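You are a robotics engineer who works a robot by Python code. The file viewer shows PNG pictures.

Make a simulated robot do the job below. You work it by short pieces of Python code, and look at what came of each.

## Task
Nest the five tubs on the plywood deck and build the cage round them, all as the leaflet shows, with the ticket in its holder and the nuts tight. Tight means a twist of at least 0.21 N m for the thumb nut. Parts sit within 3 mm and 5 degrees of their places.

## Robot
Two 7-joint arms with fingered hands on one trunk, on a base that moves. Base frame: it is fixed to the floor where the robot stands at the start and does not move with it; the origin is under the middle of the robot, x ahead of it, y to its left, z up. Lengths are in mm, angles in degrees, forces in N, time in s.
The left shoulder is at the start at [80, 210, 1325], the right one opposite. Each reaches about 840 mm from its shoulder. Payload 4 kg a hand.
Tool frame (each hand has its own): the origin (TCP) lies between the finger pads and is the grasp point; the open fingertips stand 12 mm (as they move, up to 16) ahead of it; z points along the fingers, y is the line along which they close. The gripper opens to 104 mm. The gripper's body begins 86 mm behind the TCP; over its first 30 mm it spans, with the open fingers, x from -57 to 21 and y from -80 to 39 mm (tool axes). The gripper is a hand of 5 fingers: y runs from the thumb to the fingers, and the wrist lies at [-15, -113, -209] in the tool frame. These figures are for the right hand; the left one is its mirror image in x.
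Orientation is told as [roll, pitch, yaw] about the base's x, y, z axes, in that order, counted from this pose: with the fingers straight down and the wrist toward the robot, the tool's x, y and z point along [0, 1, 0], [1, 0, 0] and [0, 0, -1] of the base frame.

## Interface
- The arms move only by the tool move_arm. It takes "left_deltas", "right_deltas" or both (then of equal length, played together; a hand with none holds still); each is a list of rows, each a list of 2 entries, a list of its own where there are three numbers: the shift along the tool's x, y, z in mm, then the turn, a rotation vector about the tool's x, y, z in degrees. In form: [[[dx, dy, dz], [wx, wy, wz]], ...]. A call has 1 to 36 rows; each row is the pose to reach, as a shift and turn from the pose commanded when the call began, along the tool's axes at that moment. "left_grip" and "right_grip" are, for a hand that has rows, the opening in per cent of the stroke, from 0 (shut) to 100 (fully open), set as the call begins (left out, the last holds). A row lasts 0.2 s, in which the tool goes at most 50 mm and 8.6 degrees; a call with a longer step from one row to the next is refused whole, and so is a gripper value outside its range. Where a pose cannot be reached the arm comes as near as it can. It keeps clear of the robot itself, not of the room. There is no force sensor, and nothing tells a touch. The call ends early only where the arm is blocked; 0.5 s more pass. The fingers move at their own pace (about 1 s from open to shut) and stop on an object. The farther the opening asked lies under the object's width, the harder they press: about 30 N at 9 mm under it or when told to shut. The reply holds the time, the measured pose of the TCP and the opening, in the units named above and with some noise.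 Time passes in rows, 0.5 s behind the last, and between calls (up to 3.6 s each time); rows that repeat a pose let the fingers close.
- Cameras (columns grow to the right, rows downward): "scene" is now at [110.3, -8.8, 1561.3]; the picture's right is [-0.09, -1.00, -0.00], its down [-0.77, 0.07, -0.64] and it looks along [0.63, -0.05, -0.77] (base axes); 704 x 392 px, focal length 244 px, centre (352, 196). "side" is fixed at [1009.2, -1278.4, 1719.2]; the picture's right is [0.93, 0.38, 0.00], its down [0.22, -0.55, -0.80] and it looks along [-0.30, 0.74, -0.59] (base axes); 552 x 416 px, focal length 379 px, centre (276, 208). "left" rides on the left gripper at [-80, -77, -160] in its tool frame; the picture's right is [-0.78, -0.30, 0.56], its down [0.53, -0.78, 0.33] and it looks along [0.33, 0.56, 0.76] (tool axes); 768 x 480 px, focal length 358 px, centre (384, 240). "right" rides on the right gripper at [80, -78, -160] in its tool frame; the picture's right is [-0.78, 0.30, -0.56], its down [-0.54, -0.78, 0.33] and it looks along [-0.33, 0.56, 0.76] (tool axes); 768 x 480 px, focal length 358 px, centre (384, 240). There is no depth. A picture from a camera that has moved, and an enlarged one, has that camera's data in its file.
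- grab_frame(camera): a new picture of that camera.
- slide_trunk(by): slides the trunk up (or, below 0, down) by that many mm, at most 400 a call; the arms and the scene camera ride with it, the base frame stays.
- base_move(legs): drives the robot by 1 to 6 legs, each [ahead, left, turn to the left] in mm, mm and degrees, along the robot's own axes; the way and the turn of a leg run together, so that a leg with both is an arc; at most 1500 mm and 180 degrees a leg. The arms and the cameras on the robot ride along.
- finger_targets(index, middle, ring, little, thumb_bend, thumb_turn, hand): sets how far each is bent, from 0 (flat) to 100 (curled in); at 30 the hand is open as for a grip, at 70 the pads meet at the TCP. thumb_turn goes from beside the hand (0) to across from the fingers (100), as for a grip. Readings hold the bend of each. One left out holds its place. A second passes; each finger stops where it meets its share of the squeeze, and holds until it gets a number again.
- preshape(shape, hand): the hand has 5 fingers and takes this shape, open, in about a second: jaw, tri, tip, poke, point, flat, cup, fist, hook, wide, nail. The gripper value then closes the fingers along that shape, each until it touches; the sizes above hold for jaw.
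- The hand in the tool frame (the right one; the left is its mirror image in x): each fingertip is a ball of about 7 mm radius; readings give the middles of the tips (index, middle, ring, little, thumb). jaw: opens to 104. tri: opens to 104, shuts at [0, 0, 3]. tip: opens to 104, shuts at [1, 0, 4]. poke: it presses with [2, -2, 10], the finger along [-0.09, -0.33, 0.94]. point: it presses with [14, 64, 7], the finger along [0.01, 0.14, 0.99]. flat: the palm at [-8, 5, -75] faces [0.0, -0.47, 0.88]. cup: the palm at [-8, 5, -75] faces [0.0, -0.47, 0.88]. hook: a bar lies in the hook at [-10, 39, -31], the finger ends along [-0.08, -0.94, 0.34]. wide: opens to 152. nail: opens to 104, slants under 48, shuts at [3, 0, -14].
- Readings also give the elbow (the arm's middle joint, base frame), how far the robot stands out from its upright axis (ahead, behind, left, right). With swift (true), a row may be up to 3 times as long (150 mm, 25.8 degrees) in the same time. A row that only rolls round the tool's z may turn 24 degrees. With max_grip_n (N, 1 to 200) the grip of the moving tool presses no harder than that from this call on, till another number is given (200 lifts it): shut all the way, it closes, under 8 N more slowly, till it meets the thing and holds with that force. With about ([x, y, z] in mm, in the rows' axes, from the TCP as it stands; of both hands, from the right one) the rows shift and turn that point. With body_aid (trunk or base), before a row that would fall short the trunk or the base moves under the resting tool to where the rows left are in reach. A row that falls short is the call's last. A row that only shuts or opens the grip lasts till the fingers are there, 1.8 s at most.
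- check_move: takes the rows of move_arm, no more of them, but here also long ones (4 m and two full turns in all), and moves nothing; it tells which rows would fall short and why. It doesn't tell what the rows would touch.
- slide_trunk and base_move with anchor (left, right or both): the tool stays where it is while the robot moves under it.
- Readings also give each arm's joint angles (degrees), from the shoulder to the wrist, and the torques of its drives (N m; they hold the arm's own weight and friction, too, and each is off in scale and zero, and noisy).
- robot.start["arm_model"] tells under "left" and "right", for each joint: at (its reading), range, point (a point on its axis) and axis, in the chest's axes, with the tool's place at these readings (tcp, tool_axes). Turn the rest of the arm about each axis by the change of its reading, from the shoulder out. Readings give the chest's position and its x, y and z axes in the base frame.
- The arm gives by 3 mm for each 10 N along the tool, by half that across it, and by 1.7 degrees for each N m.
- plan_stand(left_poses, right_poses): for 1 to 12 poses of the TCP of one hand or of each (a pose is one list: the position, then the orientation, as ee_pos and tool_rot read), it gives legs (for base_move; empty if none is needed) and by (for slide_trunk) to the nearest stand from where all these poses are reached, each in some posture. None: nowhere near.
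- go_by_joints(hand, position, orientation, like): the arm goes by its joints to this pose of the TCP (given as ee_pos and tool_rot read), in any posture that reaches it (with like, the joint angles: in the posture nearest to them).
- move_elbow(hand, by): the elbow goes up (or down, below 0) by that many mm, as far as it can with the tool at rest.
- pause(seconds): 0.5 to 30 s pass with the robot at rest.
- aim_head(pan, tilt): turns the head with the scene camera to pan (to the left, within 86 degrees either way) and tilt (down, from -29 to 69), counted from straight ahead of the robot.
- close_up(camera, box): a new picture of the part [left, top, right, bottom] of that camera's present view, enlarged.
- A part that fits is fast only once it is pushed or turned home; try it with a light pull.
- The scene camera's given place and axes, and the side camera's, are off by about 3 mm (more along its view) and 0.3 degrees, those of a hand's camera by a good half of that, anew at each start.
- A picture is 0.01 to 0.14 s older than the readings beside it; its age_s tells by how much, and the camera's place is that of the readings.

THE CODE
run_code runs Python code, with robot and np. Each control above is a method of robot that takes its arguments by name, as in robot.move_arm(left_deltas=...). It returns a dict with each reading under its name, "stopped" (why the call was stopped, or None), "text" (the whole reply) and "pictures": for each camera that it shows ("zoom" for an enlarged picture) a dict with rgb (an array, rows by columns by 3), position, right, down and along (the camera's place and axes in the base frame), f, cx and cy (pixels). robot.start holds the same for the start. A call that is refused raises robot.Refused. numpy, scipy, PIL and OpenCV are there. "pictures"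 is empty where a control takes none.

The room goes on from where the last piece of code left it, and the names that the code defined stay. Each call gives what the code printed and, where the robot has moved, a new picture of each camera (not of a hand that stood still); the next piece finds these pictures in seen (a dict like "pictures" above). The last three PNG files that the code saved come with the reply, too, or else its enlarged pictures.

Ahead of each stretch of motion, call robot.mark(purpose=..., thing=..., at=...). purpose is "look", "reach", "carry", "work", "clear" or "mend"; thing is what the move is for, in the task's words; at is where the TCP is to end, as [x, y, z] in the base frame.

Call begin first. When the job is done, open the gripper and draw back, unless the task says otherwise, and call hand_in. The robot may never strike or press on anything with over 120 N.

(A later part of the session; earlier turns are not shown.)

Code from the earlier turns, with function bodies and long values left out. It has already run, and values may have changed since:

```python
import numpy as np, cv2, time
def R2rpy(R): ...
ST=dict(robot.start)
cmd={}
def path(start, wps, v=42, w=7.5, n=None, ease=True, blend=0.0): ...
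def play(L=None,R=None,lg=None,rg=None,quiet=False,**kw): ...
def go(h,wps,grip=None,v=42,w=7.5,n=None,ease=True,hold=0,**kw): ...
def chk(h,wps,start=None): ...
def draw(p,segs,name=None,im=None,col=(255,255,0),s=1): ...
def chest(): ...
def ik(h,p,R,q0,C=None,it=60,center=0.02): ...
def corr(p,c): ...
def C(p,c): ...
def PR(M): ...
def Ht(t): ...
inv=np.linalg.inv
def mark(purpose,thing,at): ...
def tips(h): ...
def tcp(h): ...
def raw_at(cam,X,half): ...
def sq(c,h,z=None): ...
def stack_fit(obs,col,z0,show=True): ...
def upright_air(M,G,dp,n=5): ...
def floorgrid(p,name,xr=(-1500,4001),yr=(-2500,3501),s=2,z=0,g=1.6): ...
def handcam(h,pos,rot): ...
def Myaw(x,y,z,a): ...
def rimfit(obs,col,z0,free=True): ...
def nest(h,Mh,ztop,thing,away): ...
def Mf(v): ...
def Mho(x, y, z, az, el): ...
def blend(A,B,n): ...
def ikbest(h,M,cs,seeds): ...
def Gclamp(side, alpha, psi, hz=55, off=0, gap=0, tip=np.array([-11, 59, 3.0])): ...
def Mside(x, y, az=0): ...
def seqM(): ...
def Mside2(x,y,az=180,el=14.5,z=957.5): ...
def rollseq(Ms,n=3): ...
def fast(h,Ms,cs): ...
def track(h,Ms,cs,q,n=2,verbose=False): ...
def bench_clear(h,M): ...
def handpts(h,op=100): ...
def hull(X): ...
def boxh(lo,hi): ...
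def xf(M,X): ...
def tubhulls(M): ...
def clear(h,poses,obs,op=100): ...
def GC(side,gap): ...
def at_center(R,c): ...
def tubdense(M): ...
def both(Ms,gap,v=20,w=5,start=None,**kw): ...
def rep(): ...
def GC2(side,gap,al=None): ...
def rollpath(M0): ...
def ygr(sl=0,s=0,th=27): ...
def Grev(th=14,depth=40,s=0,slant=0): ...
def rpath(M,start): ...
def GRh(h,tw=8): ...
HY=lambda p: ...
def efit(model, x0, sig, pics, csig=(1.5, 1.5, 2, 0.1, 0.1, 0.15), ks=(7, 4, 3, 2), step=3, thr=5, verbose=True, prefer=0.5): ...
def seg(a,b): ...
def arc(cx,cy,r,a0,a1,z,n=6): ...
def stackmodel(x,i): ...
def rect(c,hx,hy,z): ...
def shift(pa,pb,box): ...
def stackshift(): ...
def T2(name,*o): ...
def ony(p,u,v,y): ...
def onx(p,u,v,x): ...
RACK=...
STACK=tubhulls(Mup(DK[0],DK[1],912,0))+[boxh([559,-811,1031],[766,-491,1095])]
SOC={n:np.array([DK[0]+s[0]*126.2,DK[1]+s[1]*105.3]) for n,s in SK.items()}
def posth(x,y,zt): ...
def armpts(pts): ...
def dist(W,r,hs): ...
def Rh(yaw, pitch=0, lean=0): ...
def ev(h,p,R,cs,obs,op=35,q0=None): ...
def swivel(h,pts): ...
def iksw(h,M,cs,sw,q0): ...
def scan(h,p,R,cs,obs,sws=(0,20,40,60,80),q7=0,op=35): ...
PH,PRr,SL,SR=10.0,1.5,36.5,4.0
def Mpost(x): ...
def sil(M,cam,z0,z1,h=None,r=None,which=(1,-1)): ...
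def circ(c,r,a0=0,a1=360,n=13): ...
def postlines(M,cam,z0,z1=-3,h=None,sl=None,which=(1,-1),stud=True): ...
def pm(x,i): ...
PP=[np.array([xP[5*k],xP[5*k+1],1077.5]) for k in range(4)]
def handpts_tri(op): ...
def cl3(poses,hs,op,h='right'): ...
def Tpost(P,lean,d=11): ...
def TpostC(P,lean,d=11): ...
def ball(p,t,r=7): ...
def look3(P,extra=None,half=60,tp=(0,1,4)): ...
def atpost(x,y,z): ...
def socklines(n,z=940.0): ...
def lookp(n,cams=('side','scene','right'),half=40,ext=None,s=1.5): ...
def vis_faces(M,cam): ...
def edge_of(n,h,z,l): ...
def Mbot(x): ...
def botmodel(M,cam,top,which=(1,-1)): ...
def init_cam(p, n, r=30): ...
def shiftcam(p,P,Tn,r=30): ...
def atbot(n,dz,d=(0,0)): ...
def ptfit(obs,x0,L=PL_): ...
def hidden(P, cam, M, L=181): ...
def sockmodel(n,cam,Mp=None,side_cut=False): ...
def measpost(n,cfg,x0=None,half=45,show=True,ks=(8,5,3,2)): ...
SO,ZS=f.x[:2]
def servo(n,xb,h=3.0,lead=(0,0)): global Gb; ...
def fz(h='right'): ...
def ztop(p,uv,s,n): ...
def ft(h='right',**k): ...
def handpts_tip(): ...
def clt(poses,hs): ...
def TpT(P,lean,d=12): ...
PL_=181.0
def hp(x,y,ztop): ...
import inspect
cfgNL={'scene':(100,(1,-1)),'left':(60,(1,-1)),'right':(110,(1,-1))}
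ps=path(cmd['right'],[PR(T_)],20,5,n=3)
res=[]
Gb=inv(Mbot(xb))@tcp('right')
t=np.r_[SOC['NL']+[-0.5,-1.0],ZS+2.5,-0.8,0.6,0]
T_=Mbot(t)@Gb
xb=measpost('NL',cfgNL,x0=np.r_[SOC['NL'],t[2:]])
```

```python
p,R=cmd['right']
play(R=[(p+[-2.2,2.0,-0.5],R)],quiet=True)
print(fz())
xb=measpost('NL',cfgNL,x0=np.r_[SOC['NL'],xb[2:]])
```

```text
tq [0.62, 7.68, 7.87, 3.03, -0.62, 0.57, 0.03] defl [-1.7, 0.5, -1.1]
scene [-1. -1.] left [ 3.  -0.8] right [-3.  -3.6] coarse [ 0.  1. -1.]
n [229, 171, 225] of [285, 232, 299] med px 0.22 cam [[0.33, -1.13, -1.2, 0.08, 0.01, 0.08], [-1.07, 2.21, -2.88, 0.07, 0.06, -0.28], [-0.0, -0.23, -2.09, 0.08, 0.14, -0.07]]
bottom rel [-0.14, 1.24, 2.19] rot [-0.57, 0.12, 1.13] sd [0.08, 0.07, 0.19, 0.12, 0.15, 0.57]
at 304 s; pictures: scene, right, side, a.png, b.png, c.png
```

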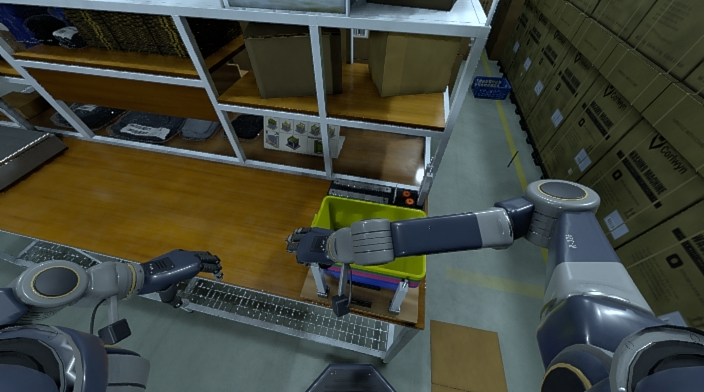

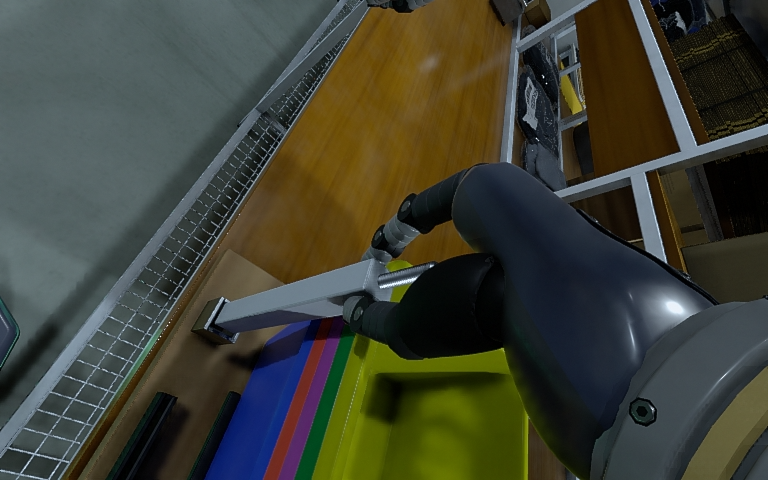

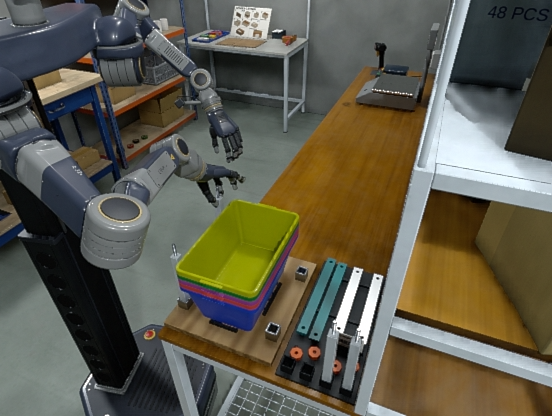

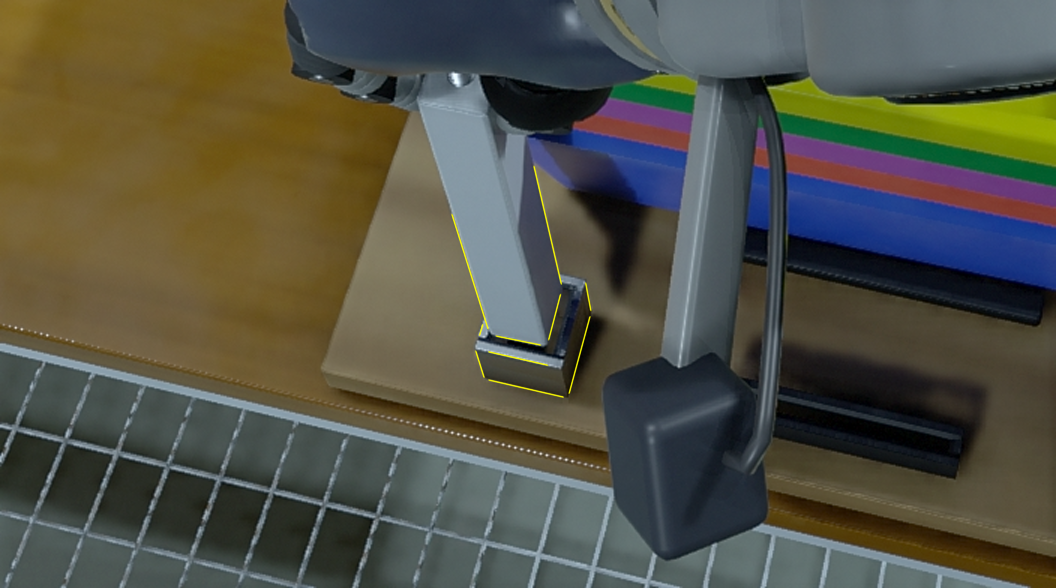

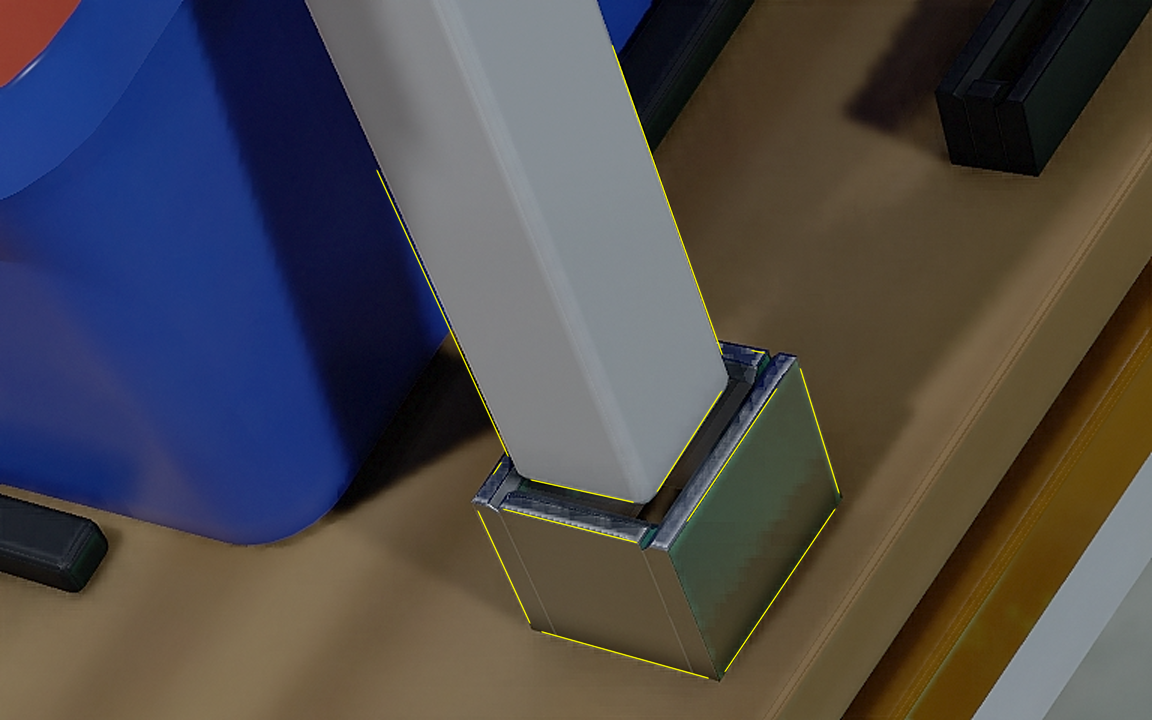

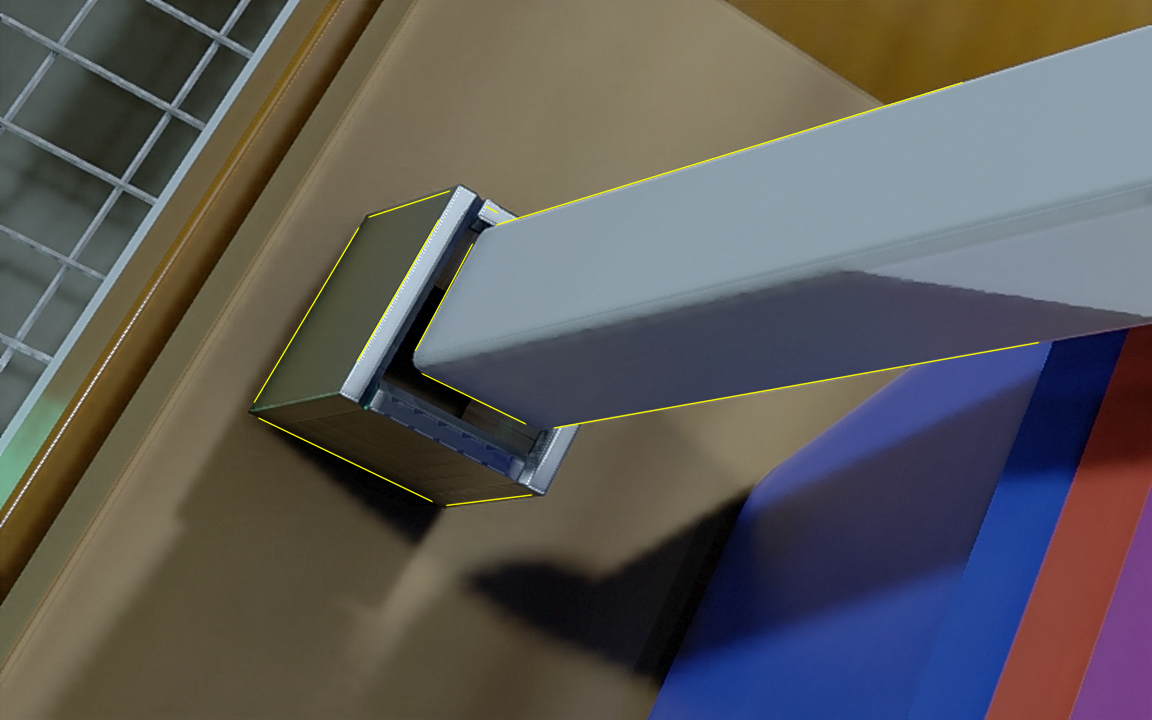

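```python
p,R=cmd['right']
play(R=[(p+[0.2,-0.6,-3],R),(p+[0.3,-0.7,-6],R),(p+[0.3,-0.7,-9],R)],quiet=True)
print(fz(),ST['right_fingertips'])
pl=C(raw_at('left',[*SOC['NL'],ZS],40),'left');draw(pl,[],'a.png',s=1)
```

```text
tq [0.48, 7.27, 7.7, 3.69, -0.63, 0.6, 0.04] defl [-0.2, -1.5, -0.3] [[8.0, 19.4, 4.2], [-10.9, 73.1, 2.2], [-30.1, 85.6, -13.2], [-50.5, 70.9, -30.3], [6.5, -9.2, 3.5]]
at 305 s; pictures: scene, right, side, a.png
```

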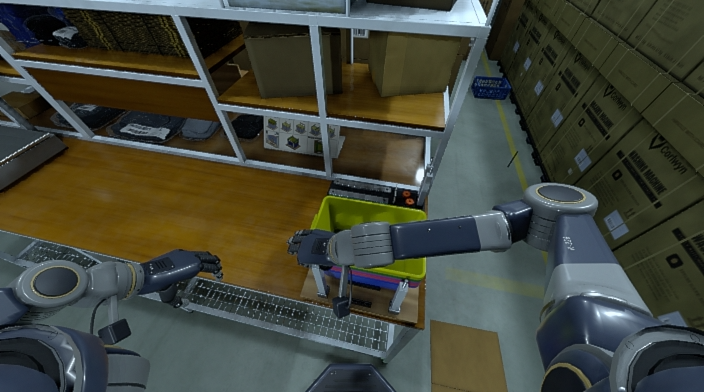

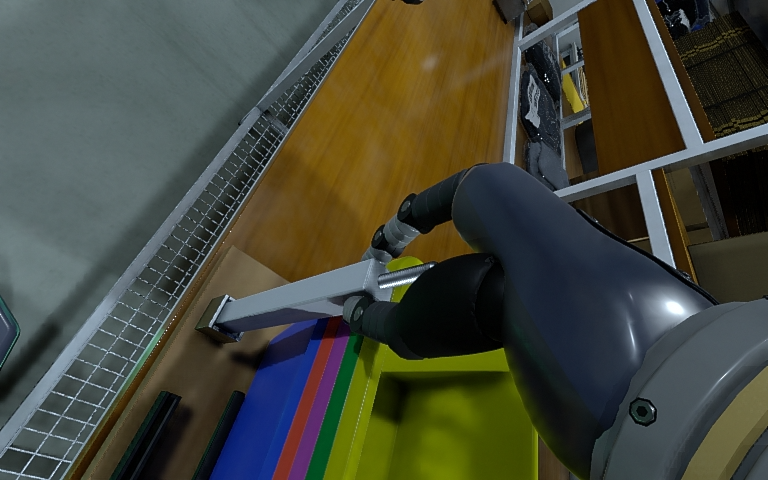

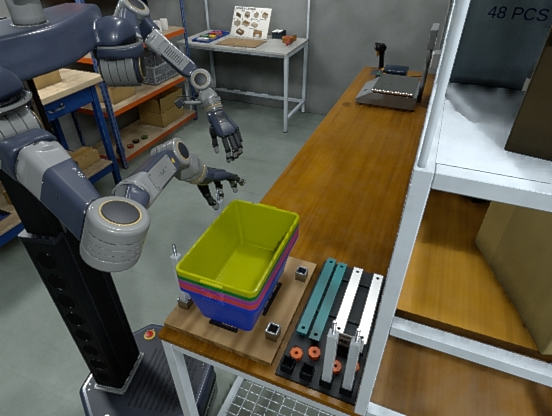

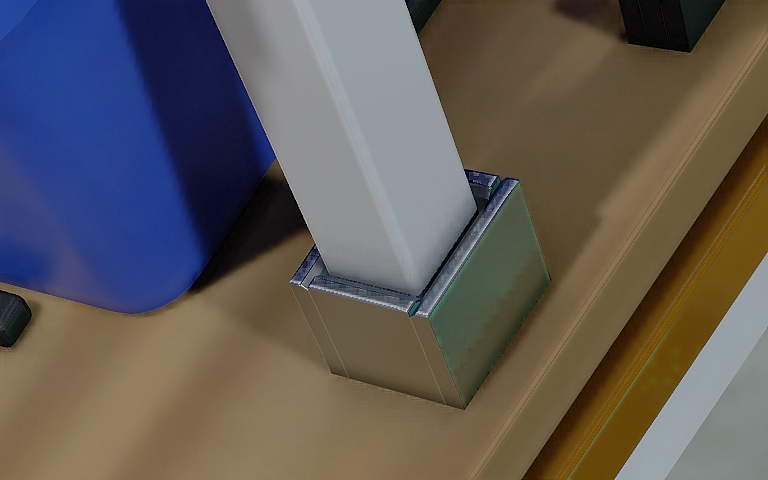

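```python
p,R=cmd['right']
ps=[(p+[0.3*k/4,0.8*k/4,-23.5*k/4],R) for k in (1,2,3,4)]
print(clt(ps,STACK))
print((tips('right')+[0,0,-23.5]).round(1))
```

```text
[3, 3, 3, 3]
[[ 532.2 -534.9 1077.5]
 [ 551.8 -482.  1085.6]
 [ 567.5 -470.7 1105.3]
 [ 583.3 -486.7 1125.8]
 [ 532.8 -563.5 1077.3]]
at 305 s; pictures: none, as the robot has not moved
```

```python
play(R=ps,quiet=True)
print(fz(),ST['right_bend'],ST['right_ee_pos'])
pl=C(raw_at('left',[*SOC['NL'],1080],60),'left');draw(pl,[xf(Ht([*SOC['NL'],0]),sq(10,1090.5)) if False else np.array([[SOC['NL'][0]+a*10,SOC['NL'][1]+b*10,1090.5] for a,b in((1,1),(1,-1),(-1,-1),(-1,1),(1,1))])],'a.png',s=1.3)
```

```text
tq [0.84, 7.48, 6.7, 3.57, -0.32, 0.49, -0.02] defl [0.3, -1.1, 0.4] [60.0, 22.0, 10.0, 10.0, 73.0, 98.0] [539.4, -553.5, 1083.2]
at 306 s; pictures: scene, right, side, a.png
```

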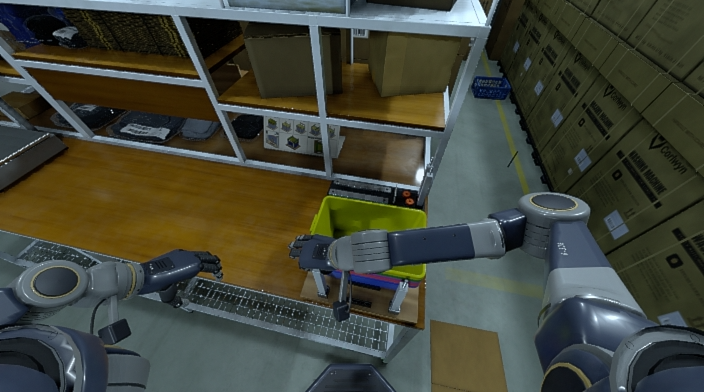

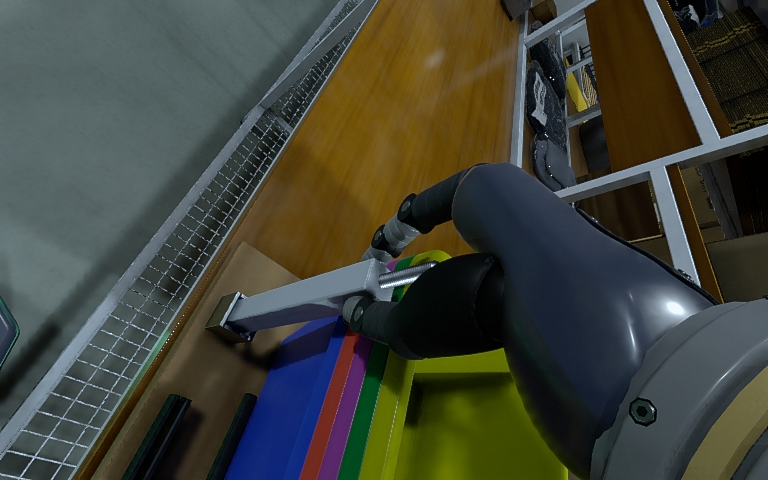

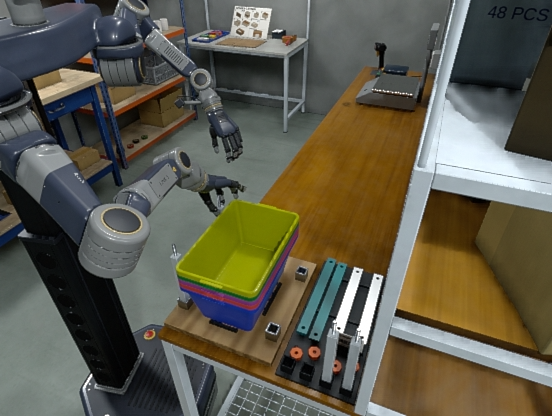

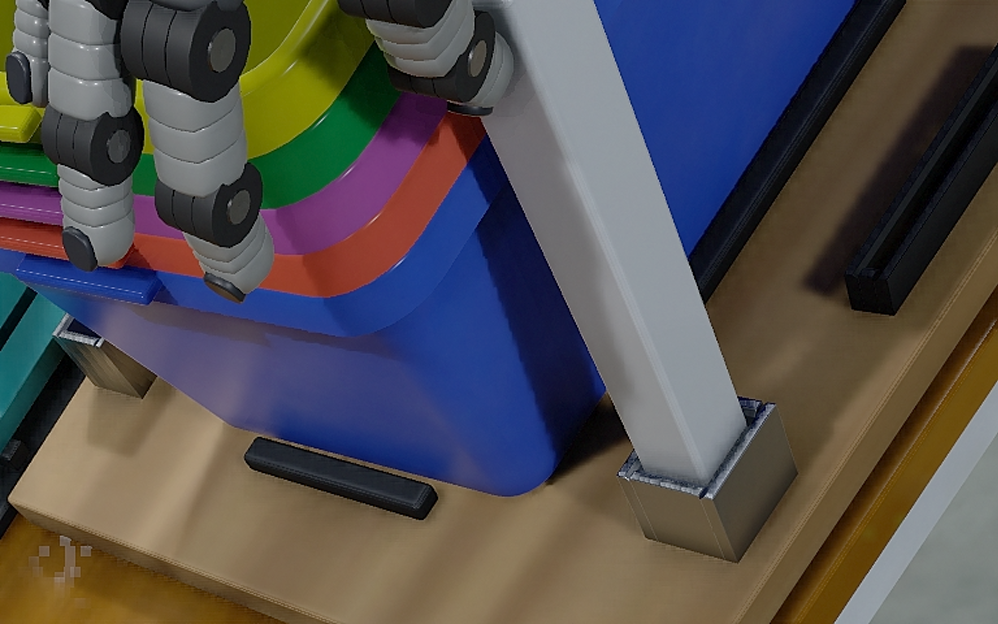

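```python
T3=Ht([0,-6,0])@TpT(PP[2],22)
pre=PR(Ht([0,0,26])@T3)
p,R=cmd['right']
wps=[(p+[0,0,66],R),(p+[40,-20,84],R),(np.array([870,-790,1160.]),T3[:3,:3]),(pre[0]+[-6,0,42],T3[:3,:3]),pre]
ps=path(cmd['right'],wps,40,7)
print(len(ps))
obs3=posth(*PP[2][:2],1077.5)+posth(*PP[3][:2],1077.5)
print('rack',clt(ps+[PR(T3)],RACK));print('stack',clt(ps,STACK));print('posts',clt(ps+[PR(T3)],obs3));print('NL',clt(ps,posth(*SOC['NL'],1090.5)))
chk('right',ps+[PR(T3)])
cs=chest()
q=np.array(ST['right_joint angles']);out=[]
for pp,RR in ps+[PR(T3)]:
    q,ep,er,mg,pts=ik('right',pp,RR,q,cs,it=14,center=.05);A,r=armpts(pts);out.append((round(mg),round(dist(A,r,RACK))))
print(out,q.round())
```

```text
16
rack [422, 422, 391, 360, 329, 298, 267, 236, 205, 175, 144, 113, 80, 44, 29, 27, 33]
stack [6, 38, 55, 58, 57, 56, 56, 55, 54, 53, 52, 74, 92, 110, 110, 94]
posts [339, 339, 308, 277, 251, 220, 193, 163, 143, 118, 103, 71, 43, 14, 3, 3, -3]
NL [2, 6, 22, 48, 72, 96, 111, 139, 165, 195, 222, 246, 274, 298, 306, 308]
every row is in reach
right fingertips at the last pose, as now bent (base frame): [[938.0, -800.0, 1064.0], [955.0, -747.0, 1073.0], [967.0, -734.0, 1094.0], [979.0, -749.0, 1117.0], [940.0, -829.0, 1064.0]]
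[(36, 356), (33, 352), (35, 356), (37, 367), (39, 367), (42, 338), (47, 310), (52, 281), (55, 253), (55, 225), (54, 196), (52, 168), (50, 135), (39, 100), (28, 85), (25, 83), (20, 83)] [  26.   68.  -55.   22.   90.  -63. -106.]
at 306 s; pictures: scene, side
```

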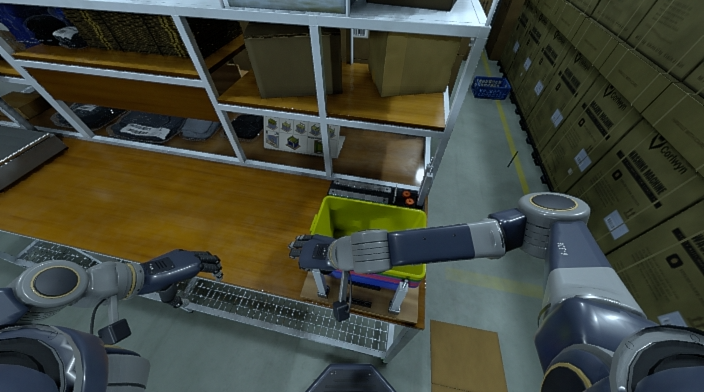

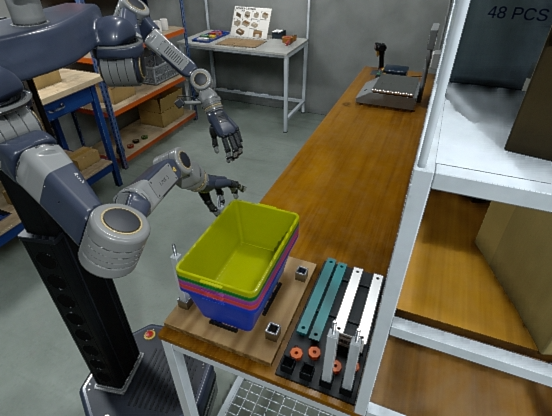

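```python
mark('clear','post',p+[0,0,66])
ft(index=53,thumb_bend=53)
mark('reach','post',T3[:3,3])
ps=path(cmd['right'],wps,40,7)
print(clt(ps[-4:],obs3))
play(R=ps)
def pm(P):
    return lambda p:[np.array([[P[0]+a*10,P[1]+b*10,P[2]] for a,b in((1,1),(1,-1),(-1,-1),(-1,1),(1,1))]),np.array([P,P+[0,0,35]])]
o=look3(PP[2],pm(PP[2]))
print(tips('right').round(1))
```

```text
[53.0, 22.0, 10.0, 10.0, 58.0, 98.0] [[5.9, 29.6, 3.7], [-10.9, 73.1, 2.2], [-30.1, 85.6, -13.2], [-50.5, 70.9, -30.3], [3.8, -31.6, 3.0]] 46.1
[41, 18, 13, 7]
right pos [944.2, -819.3, 1095.8] rot [-22.1, -0.2, 90.2] w 44.8 | cmd [ 943.8 -819.1 1096.4] [-22.   0.  90.] q [31.4, 73.5, -78.9, 29.7, 111.4, -59.2, -101.5] elbow [588.2, -1008.0, 1335.5]
[[ 940.  -789.7 1090.3]
 [ 954.9 -746.2 1098.1]
 [ 966.8 -733.7 1119.7]
 [ 979.3 -748.4 1143.1]
 [ 942.5 -849.1 1091.8]]
at 311 s; pictures: scene, right, side, a.png, b.png, c.png
```

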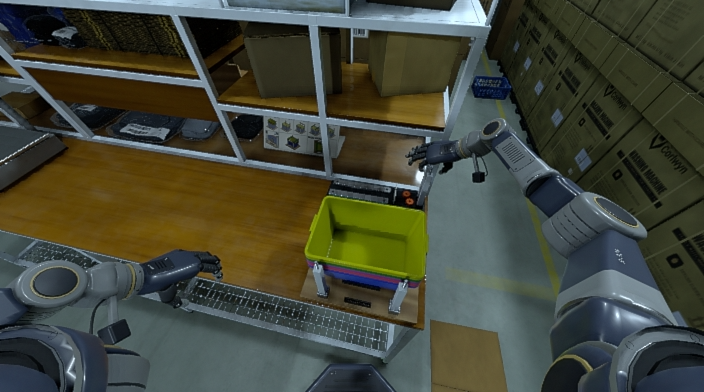

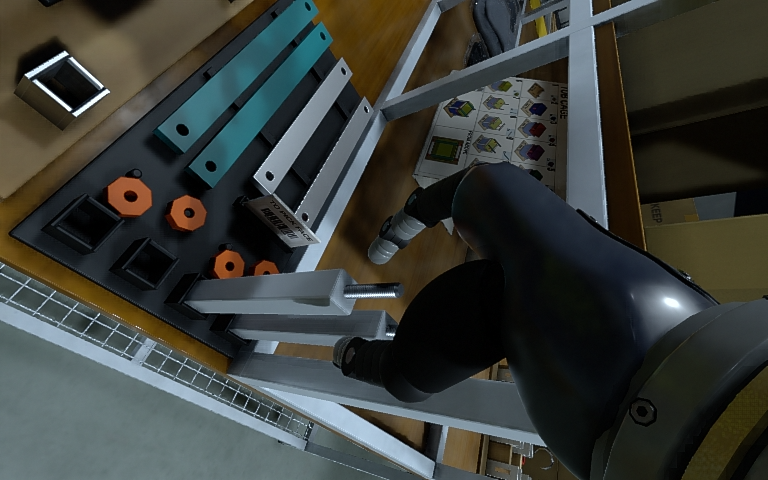

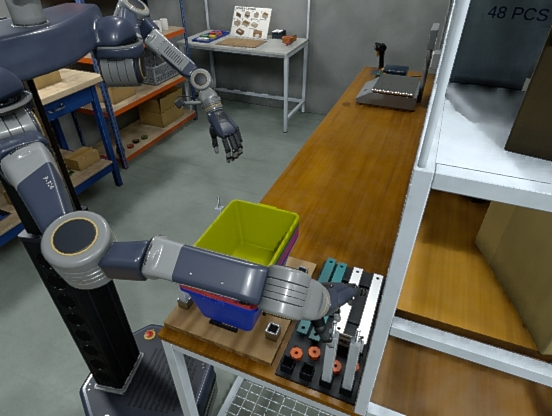

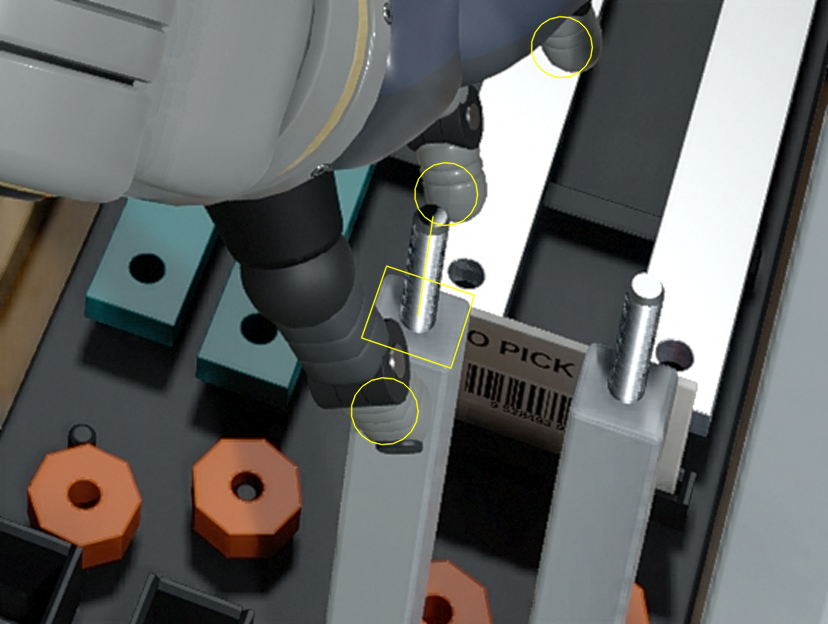

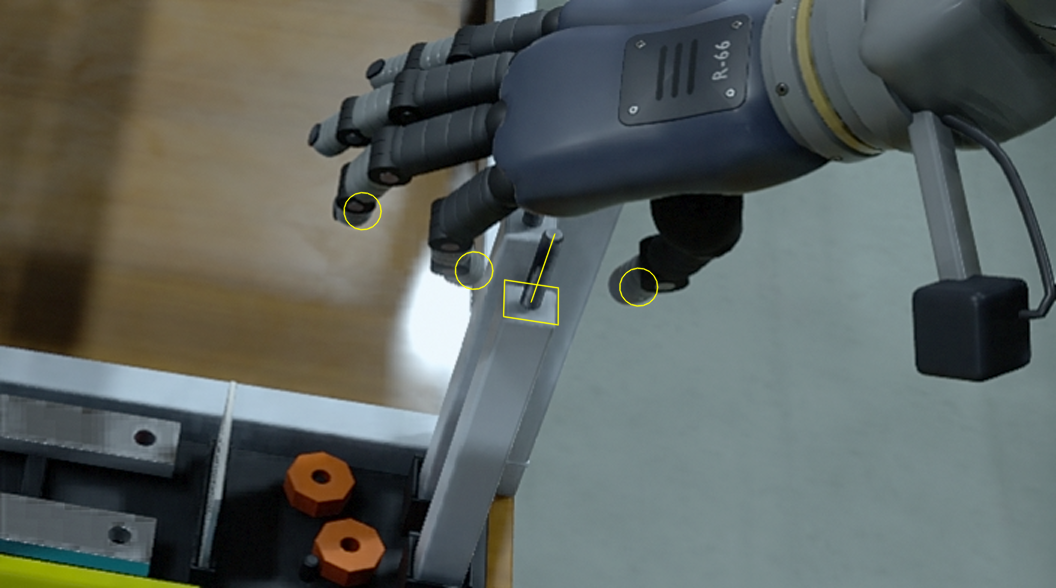

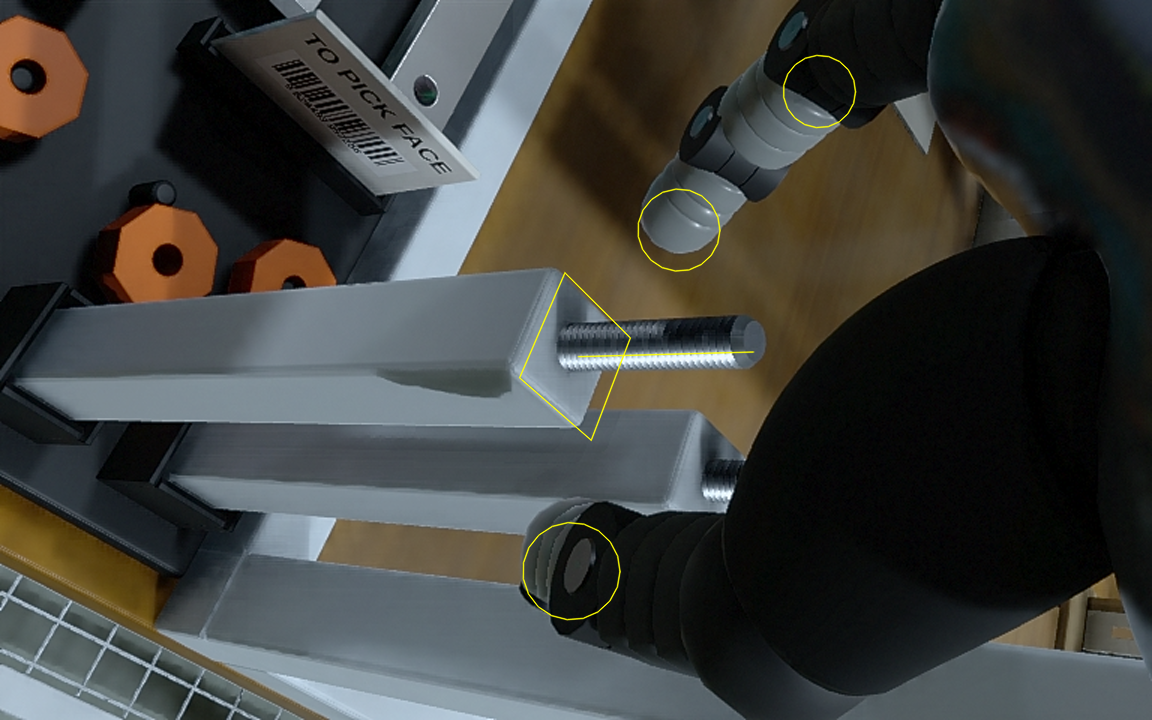

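```python
go('right',[(T3[:3,3]+[0.3,0.5,0.5],T3[:3,:3])],v=14,n=2)
ft(index=75,thumb_bend=75)
print(fz())
o=look3(PP[2],pm(PP[2]))
print(tips('right').round(1))
```

```text
right pos [944.2, -819.7, 1069.7] rot [-22.1, -0.2, 90.2] w 44.8 | cmd [ 944.1 -818.6 1070.9] [-22.   0.  90.] q [29.5, 71.2, -77.5, 25.9, 111.3, -58.3, -105.1] elbow [583.7, -992.1, 1324.4]
[58.0, 22.0, 10.0, 10.0, 73.0, 99.0] [[8.5, 20.6, 4.3], [-10.9, 73.1, 2.2], [-30.1, 85.6, -13.2], [-50.5, 70.9, -30.3], [4.9, -8.5, 2.7]] 14.3
 tq [0.39, 13.31, 4.33, 2.89, 0.97, 0.1, 0.03] defl [-1.4, -1.4, 0.5]
[[ 936.4 -799.4 1064.3]
 [ 953.4 -746.9 1073.7]
 [ 965.3 -734.4 1095.3]
 [ 977.8 -749.1 1118.8]
 [ 939.2 -828.5 1067. ]]
at 313 s; pictures: scene, right, side, a.png, b.png, c.png
```

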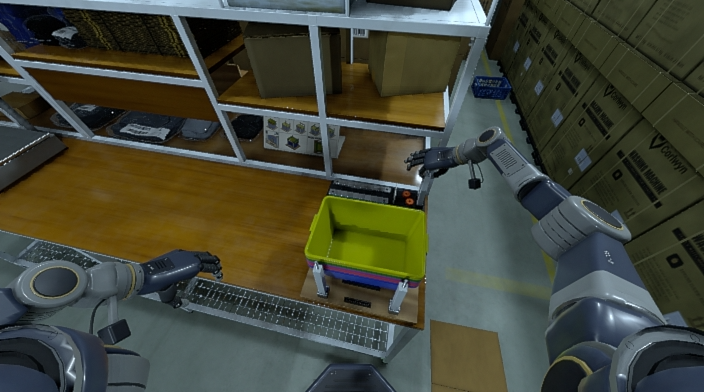

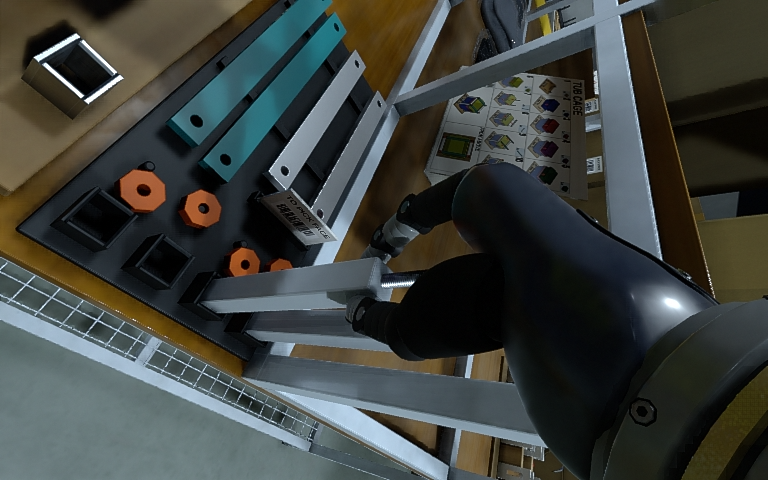

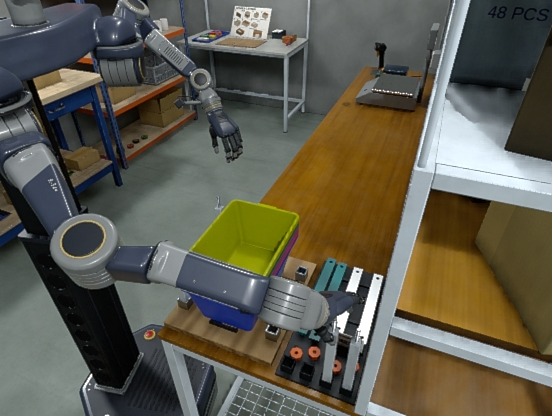

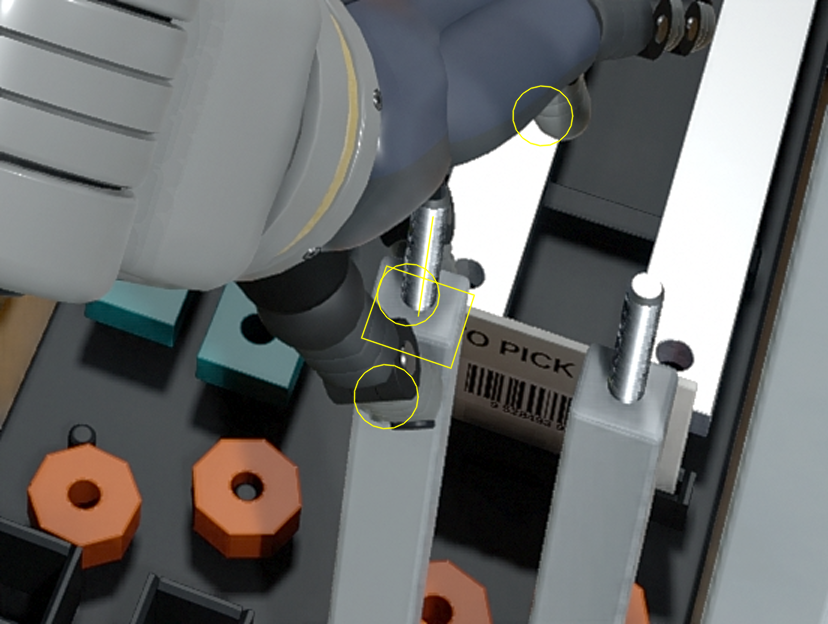

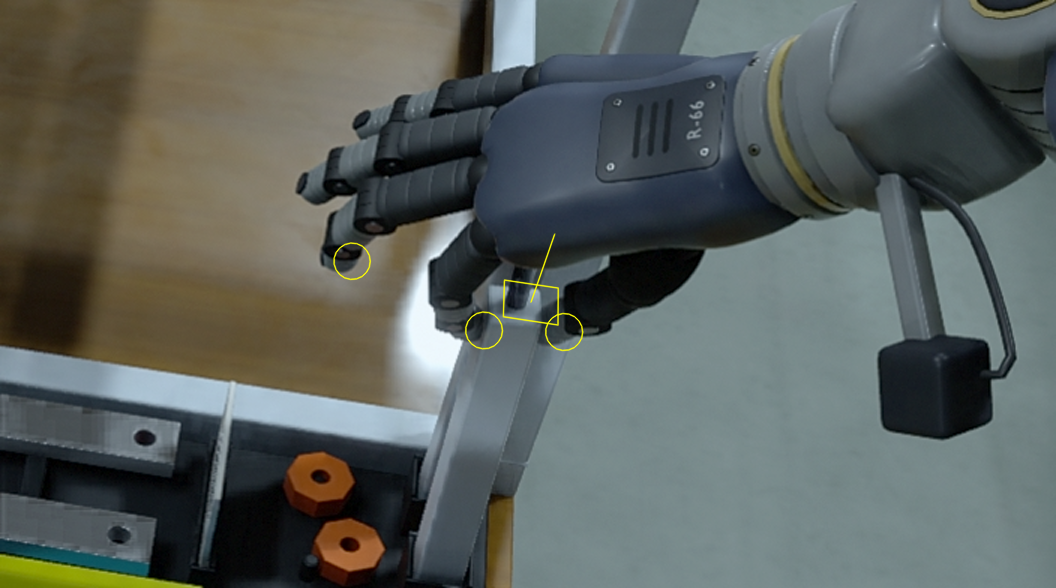

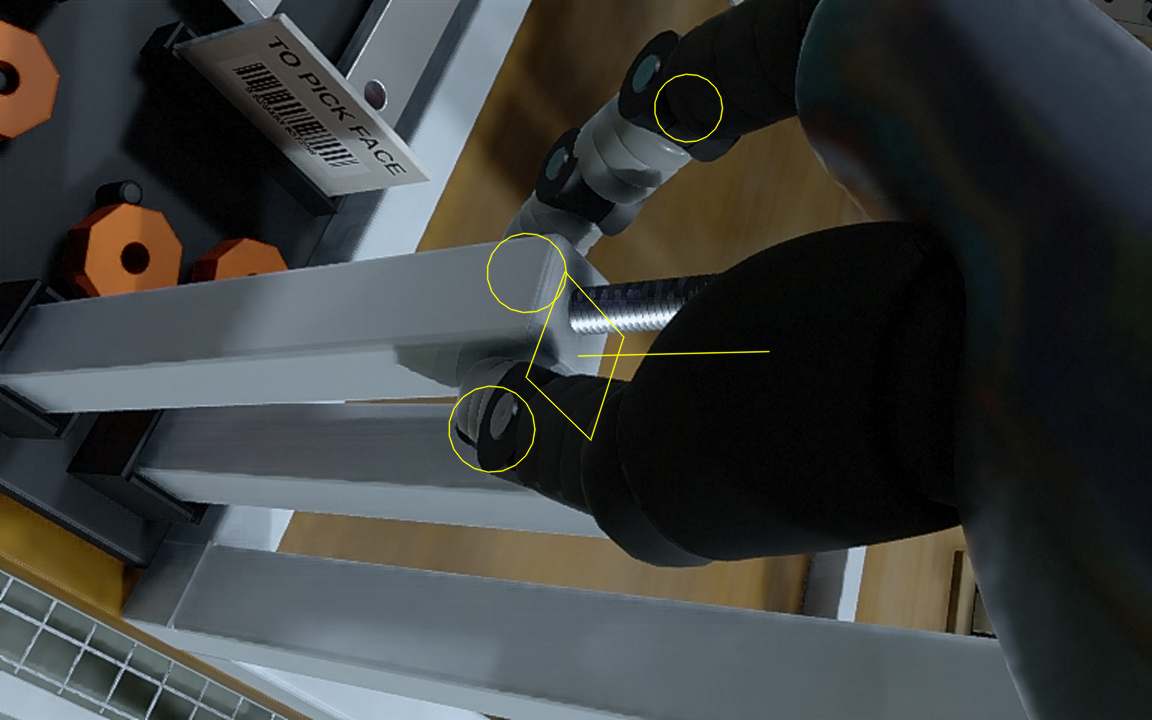

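```python
mark('carry','post',[SOC['FL'][0]+3,SOC['FL'][1]-6,1084])
p,R=cmd['right']
play(R=[(p+[0,0,8],R),(p+[-0.5,0,24],R),(p+[-1,0,44],R),(p+[-3,0,60],R),(p+[-6,0,66],R)])
print(ST['right_bend'],ST['right_fingertips'])
Pf=np.array([935.,-813,962.5])
pics=[C(raw_at(c,Pf+[0,0,90],h),c) for c,h in(('side',110),('scene',110),('right',110))]
for pc,n in zip(pics,'abc'): draw(pc,[],n+'.png',s=1.5)
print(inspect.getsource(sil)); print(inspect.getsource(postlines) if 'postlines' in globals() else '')
print(PH,PL_)
```

```text
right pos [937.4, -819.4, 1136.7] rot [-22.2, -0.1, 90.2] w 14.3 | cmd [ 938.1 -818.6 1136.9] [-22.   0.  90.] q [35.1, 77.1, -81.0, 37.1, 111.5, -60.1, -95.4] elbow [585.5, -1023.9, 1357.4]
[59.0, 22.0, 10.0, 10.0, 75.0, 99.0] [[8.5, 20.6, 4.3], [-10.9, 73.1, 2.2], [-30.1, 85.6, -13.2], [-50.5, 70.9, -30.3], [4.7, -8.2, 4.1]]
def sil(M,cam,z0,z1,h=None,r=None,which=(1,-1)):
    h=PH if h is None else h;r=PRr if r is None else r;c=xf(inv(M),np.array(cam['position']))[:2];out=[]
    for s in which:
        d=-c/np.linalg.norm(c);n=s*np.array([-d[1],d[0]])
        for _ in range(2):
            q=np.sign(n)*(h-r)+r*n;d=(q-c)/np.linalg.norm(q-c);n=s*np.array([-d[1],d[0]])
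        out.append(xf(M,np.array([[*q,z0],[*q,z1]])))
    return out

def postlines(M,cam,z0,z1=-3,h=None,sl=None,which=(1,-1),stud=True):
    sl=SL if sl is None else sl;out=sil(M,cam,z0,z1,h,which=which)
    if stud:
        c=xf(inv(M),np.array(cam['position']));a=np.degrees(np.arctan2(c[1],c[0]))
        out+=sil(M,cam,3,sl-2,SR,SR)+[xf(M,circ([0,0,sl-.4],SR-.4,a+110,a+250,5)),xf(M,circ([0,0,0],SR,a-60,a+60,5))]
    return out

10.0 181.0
at 314 s; pictures: scene, right, side, a.png, b.png, c.png
```

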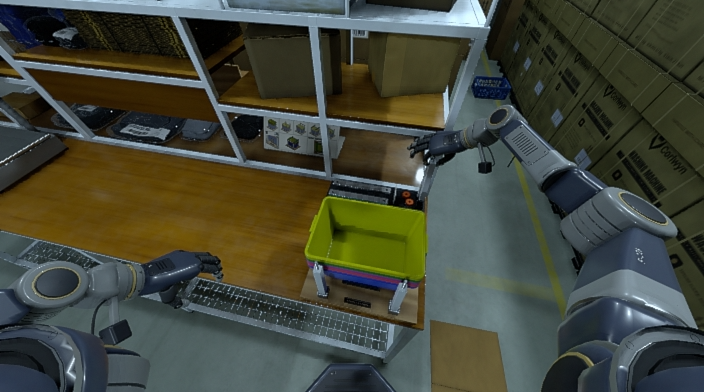

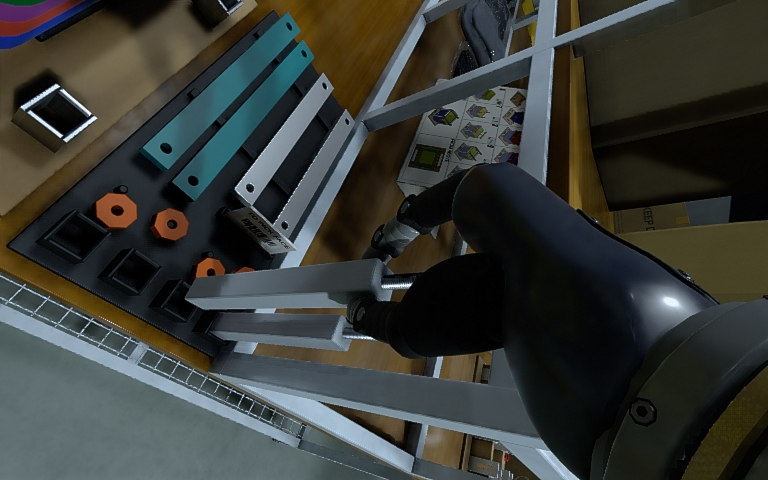

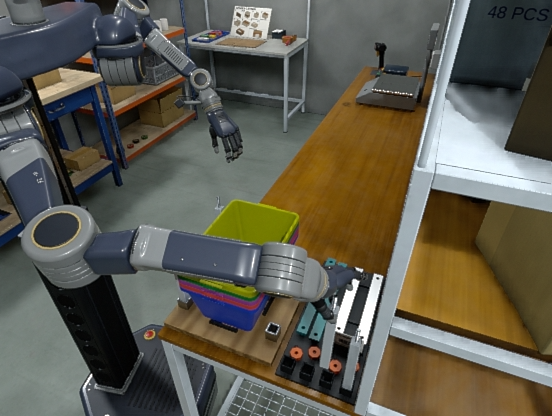

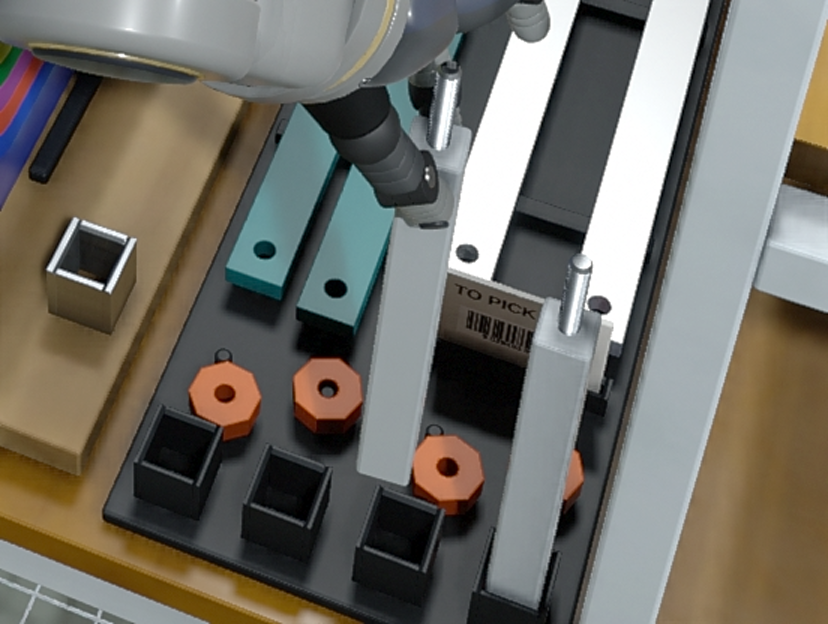

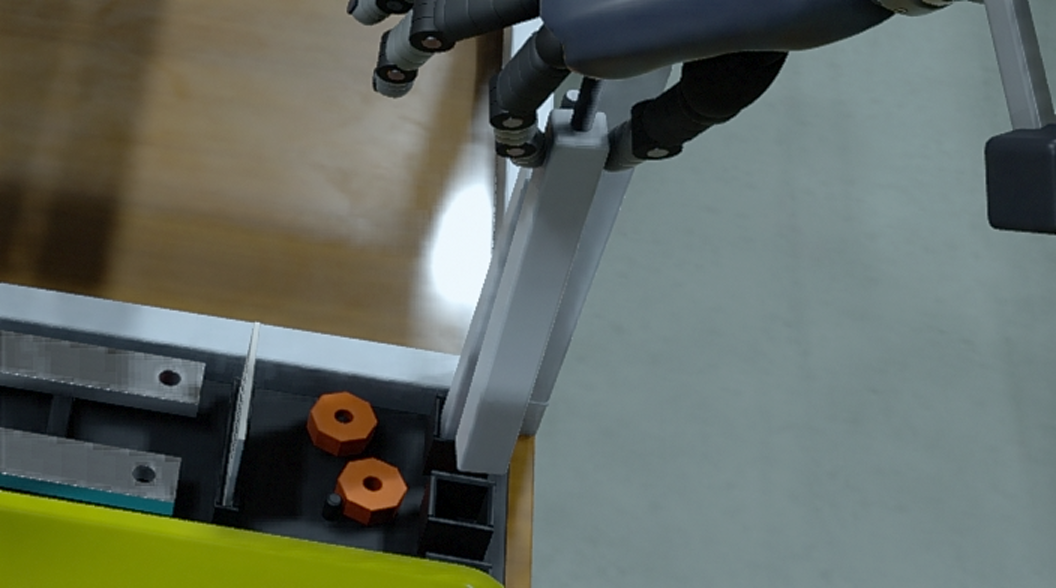

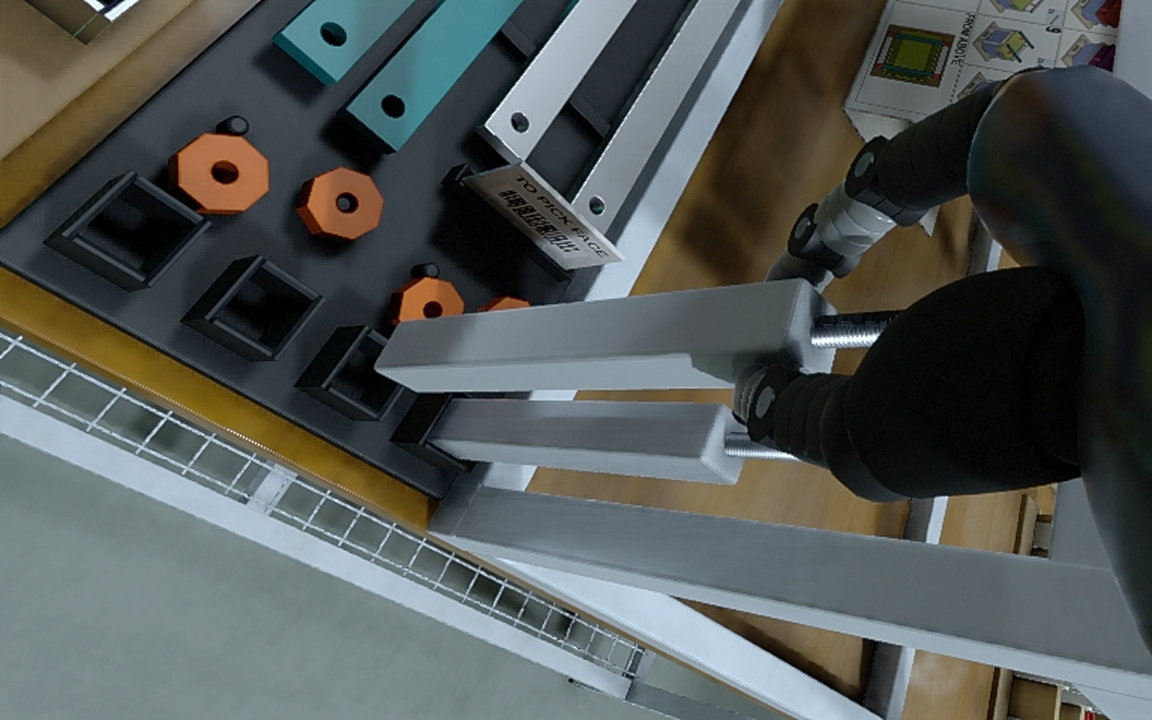

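```python
obs=[(pics[0],1.5,[((-1,-1,0),(358,472)),((1,-1,0),(408,485)),((1,1,1),(472,130)),((1,-1,1),(461,171))]),
(pics[1],1.5,[((-1,1,0),(459,469)),((-1,-1,0),(504,474)),((-1,1,1),(556,143)),((-1,-1,1),(607,149)),((1,1,1),(553,110)),((1,-1,1),(607,114))]),
(pics[2],1.5,[((-1,-1,0),(375,368)),((-1,1,0),(400,324)),((1,-1,0),(415,393)),((-1,1,1),(806,280))])]
v=ptfit(obs,np.r_[Pf,0,0,0]);print(v.round(1))
pp0=[corr(p,np.r_[v[6+3*k:9+3*k],0,0,0]) for k,p in enumerate(pics)]
mod=lambda x,i: botmodel(Mbot(x),pp0[i],150)+([] if i==2 else [])
x,pp,sd=efit(mod,v[:6],[1,1,.6,.5,.5,2],pp0,csig=[(.3,.3,.3,.01,.01,.01),(1,1,1,.05,.05,.05),(1,1,1,.05,.05,.05)],ks=(4,3,2))
print(x.round(2),sd.round(2))
for i,n in enumerate('abc'): draw(pp[i],mod(x,i),n+'.png',s=1.5)
x3=x.copy()
```

```text
[-0.5 -0.9 -0.7  1.7  0.9 -1.4  0.1  0.8 -2.   1.4 -0.3  1.7 -1.   0.2  2.9 -0.3 -0.3 -1.7  0.2 -0.7 -1.9  1.5  1.6 -0.9  2.5  1.5 -1.3 -1.3 -0.3  0.6 -0.8
 -0.6  0.4 -2.   0.2  0.5  2. ]
[ 932.8 -812.8  959.7   -1.2    0.6    2.8   -0.5    0.9   -1.1   -0.8    0.7   -2.9    0.2    0.7    3. ]
n [86, 93, 86] of [104, 105, 104] med px 0.13 cam [[0.07, -0.06, 0.02, 0.0, 0.0, -0.0], [0.16, 0.17, 0.02, -0.0, -0.0, 0.01], [0.13, 0.39, -0.25, -0.02, 0.0, -0.02]]
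[ 932.3 -813.   959.5   -1.2    0.7    3.9] [0.3 0.5 0.5 0.1 0.1 0.5]
at 314 s; pictures: a.png, b.png, c.png
```

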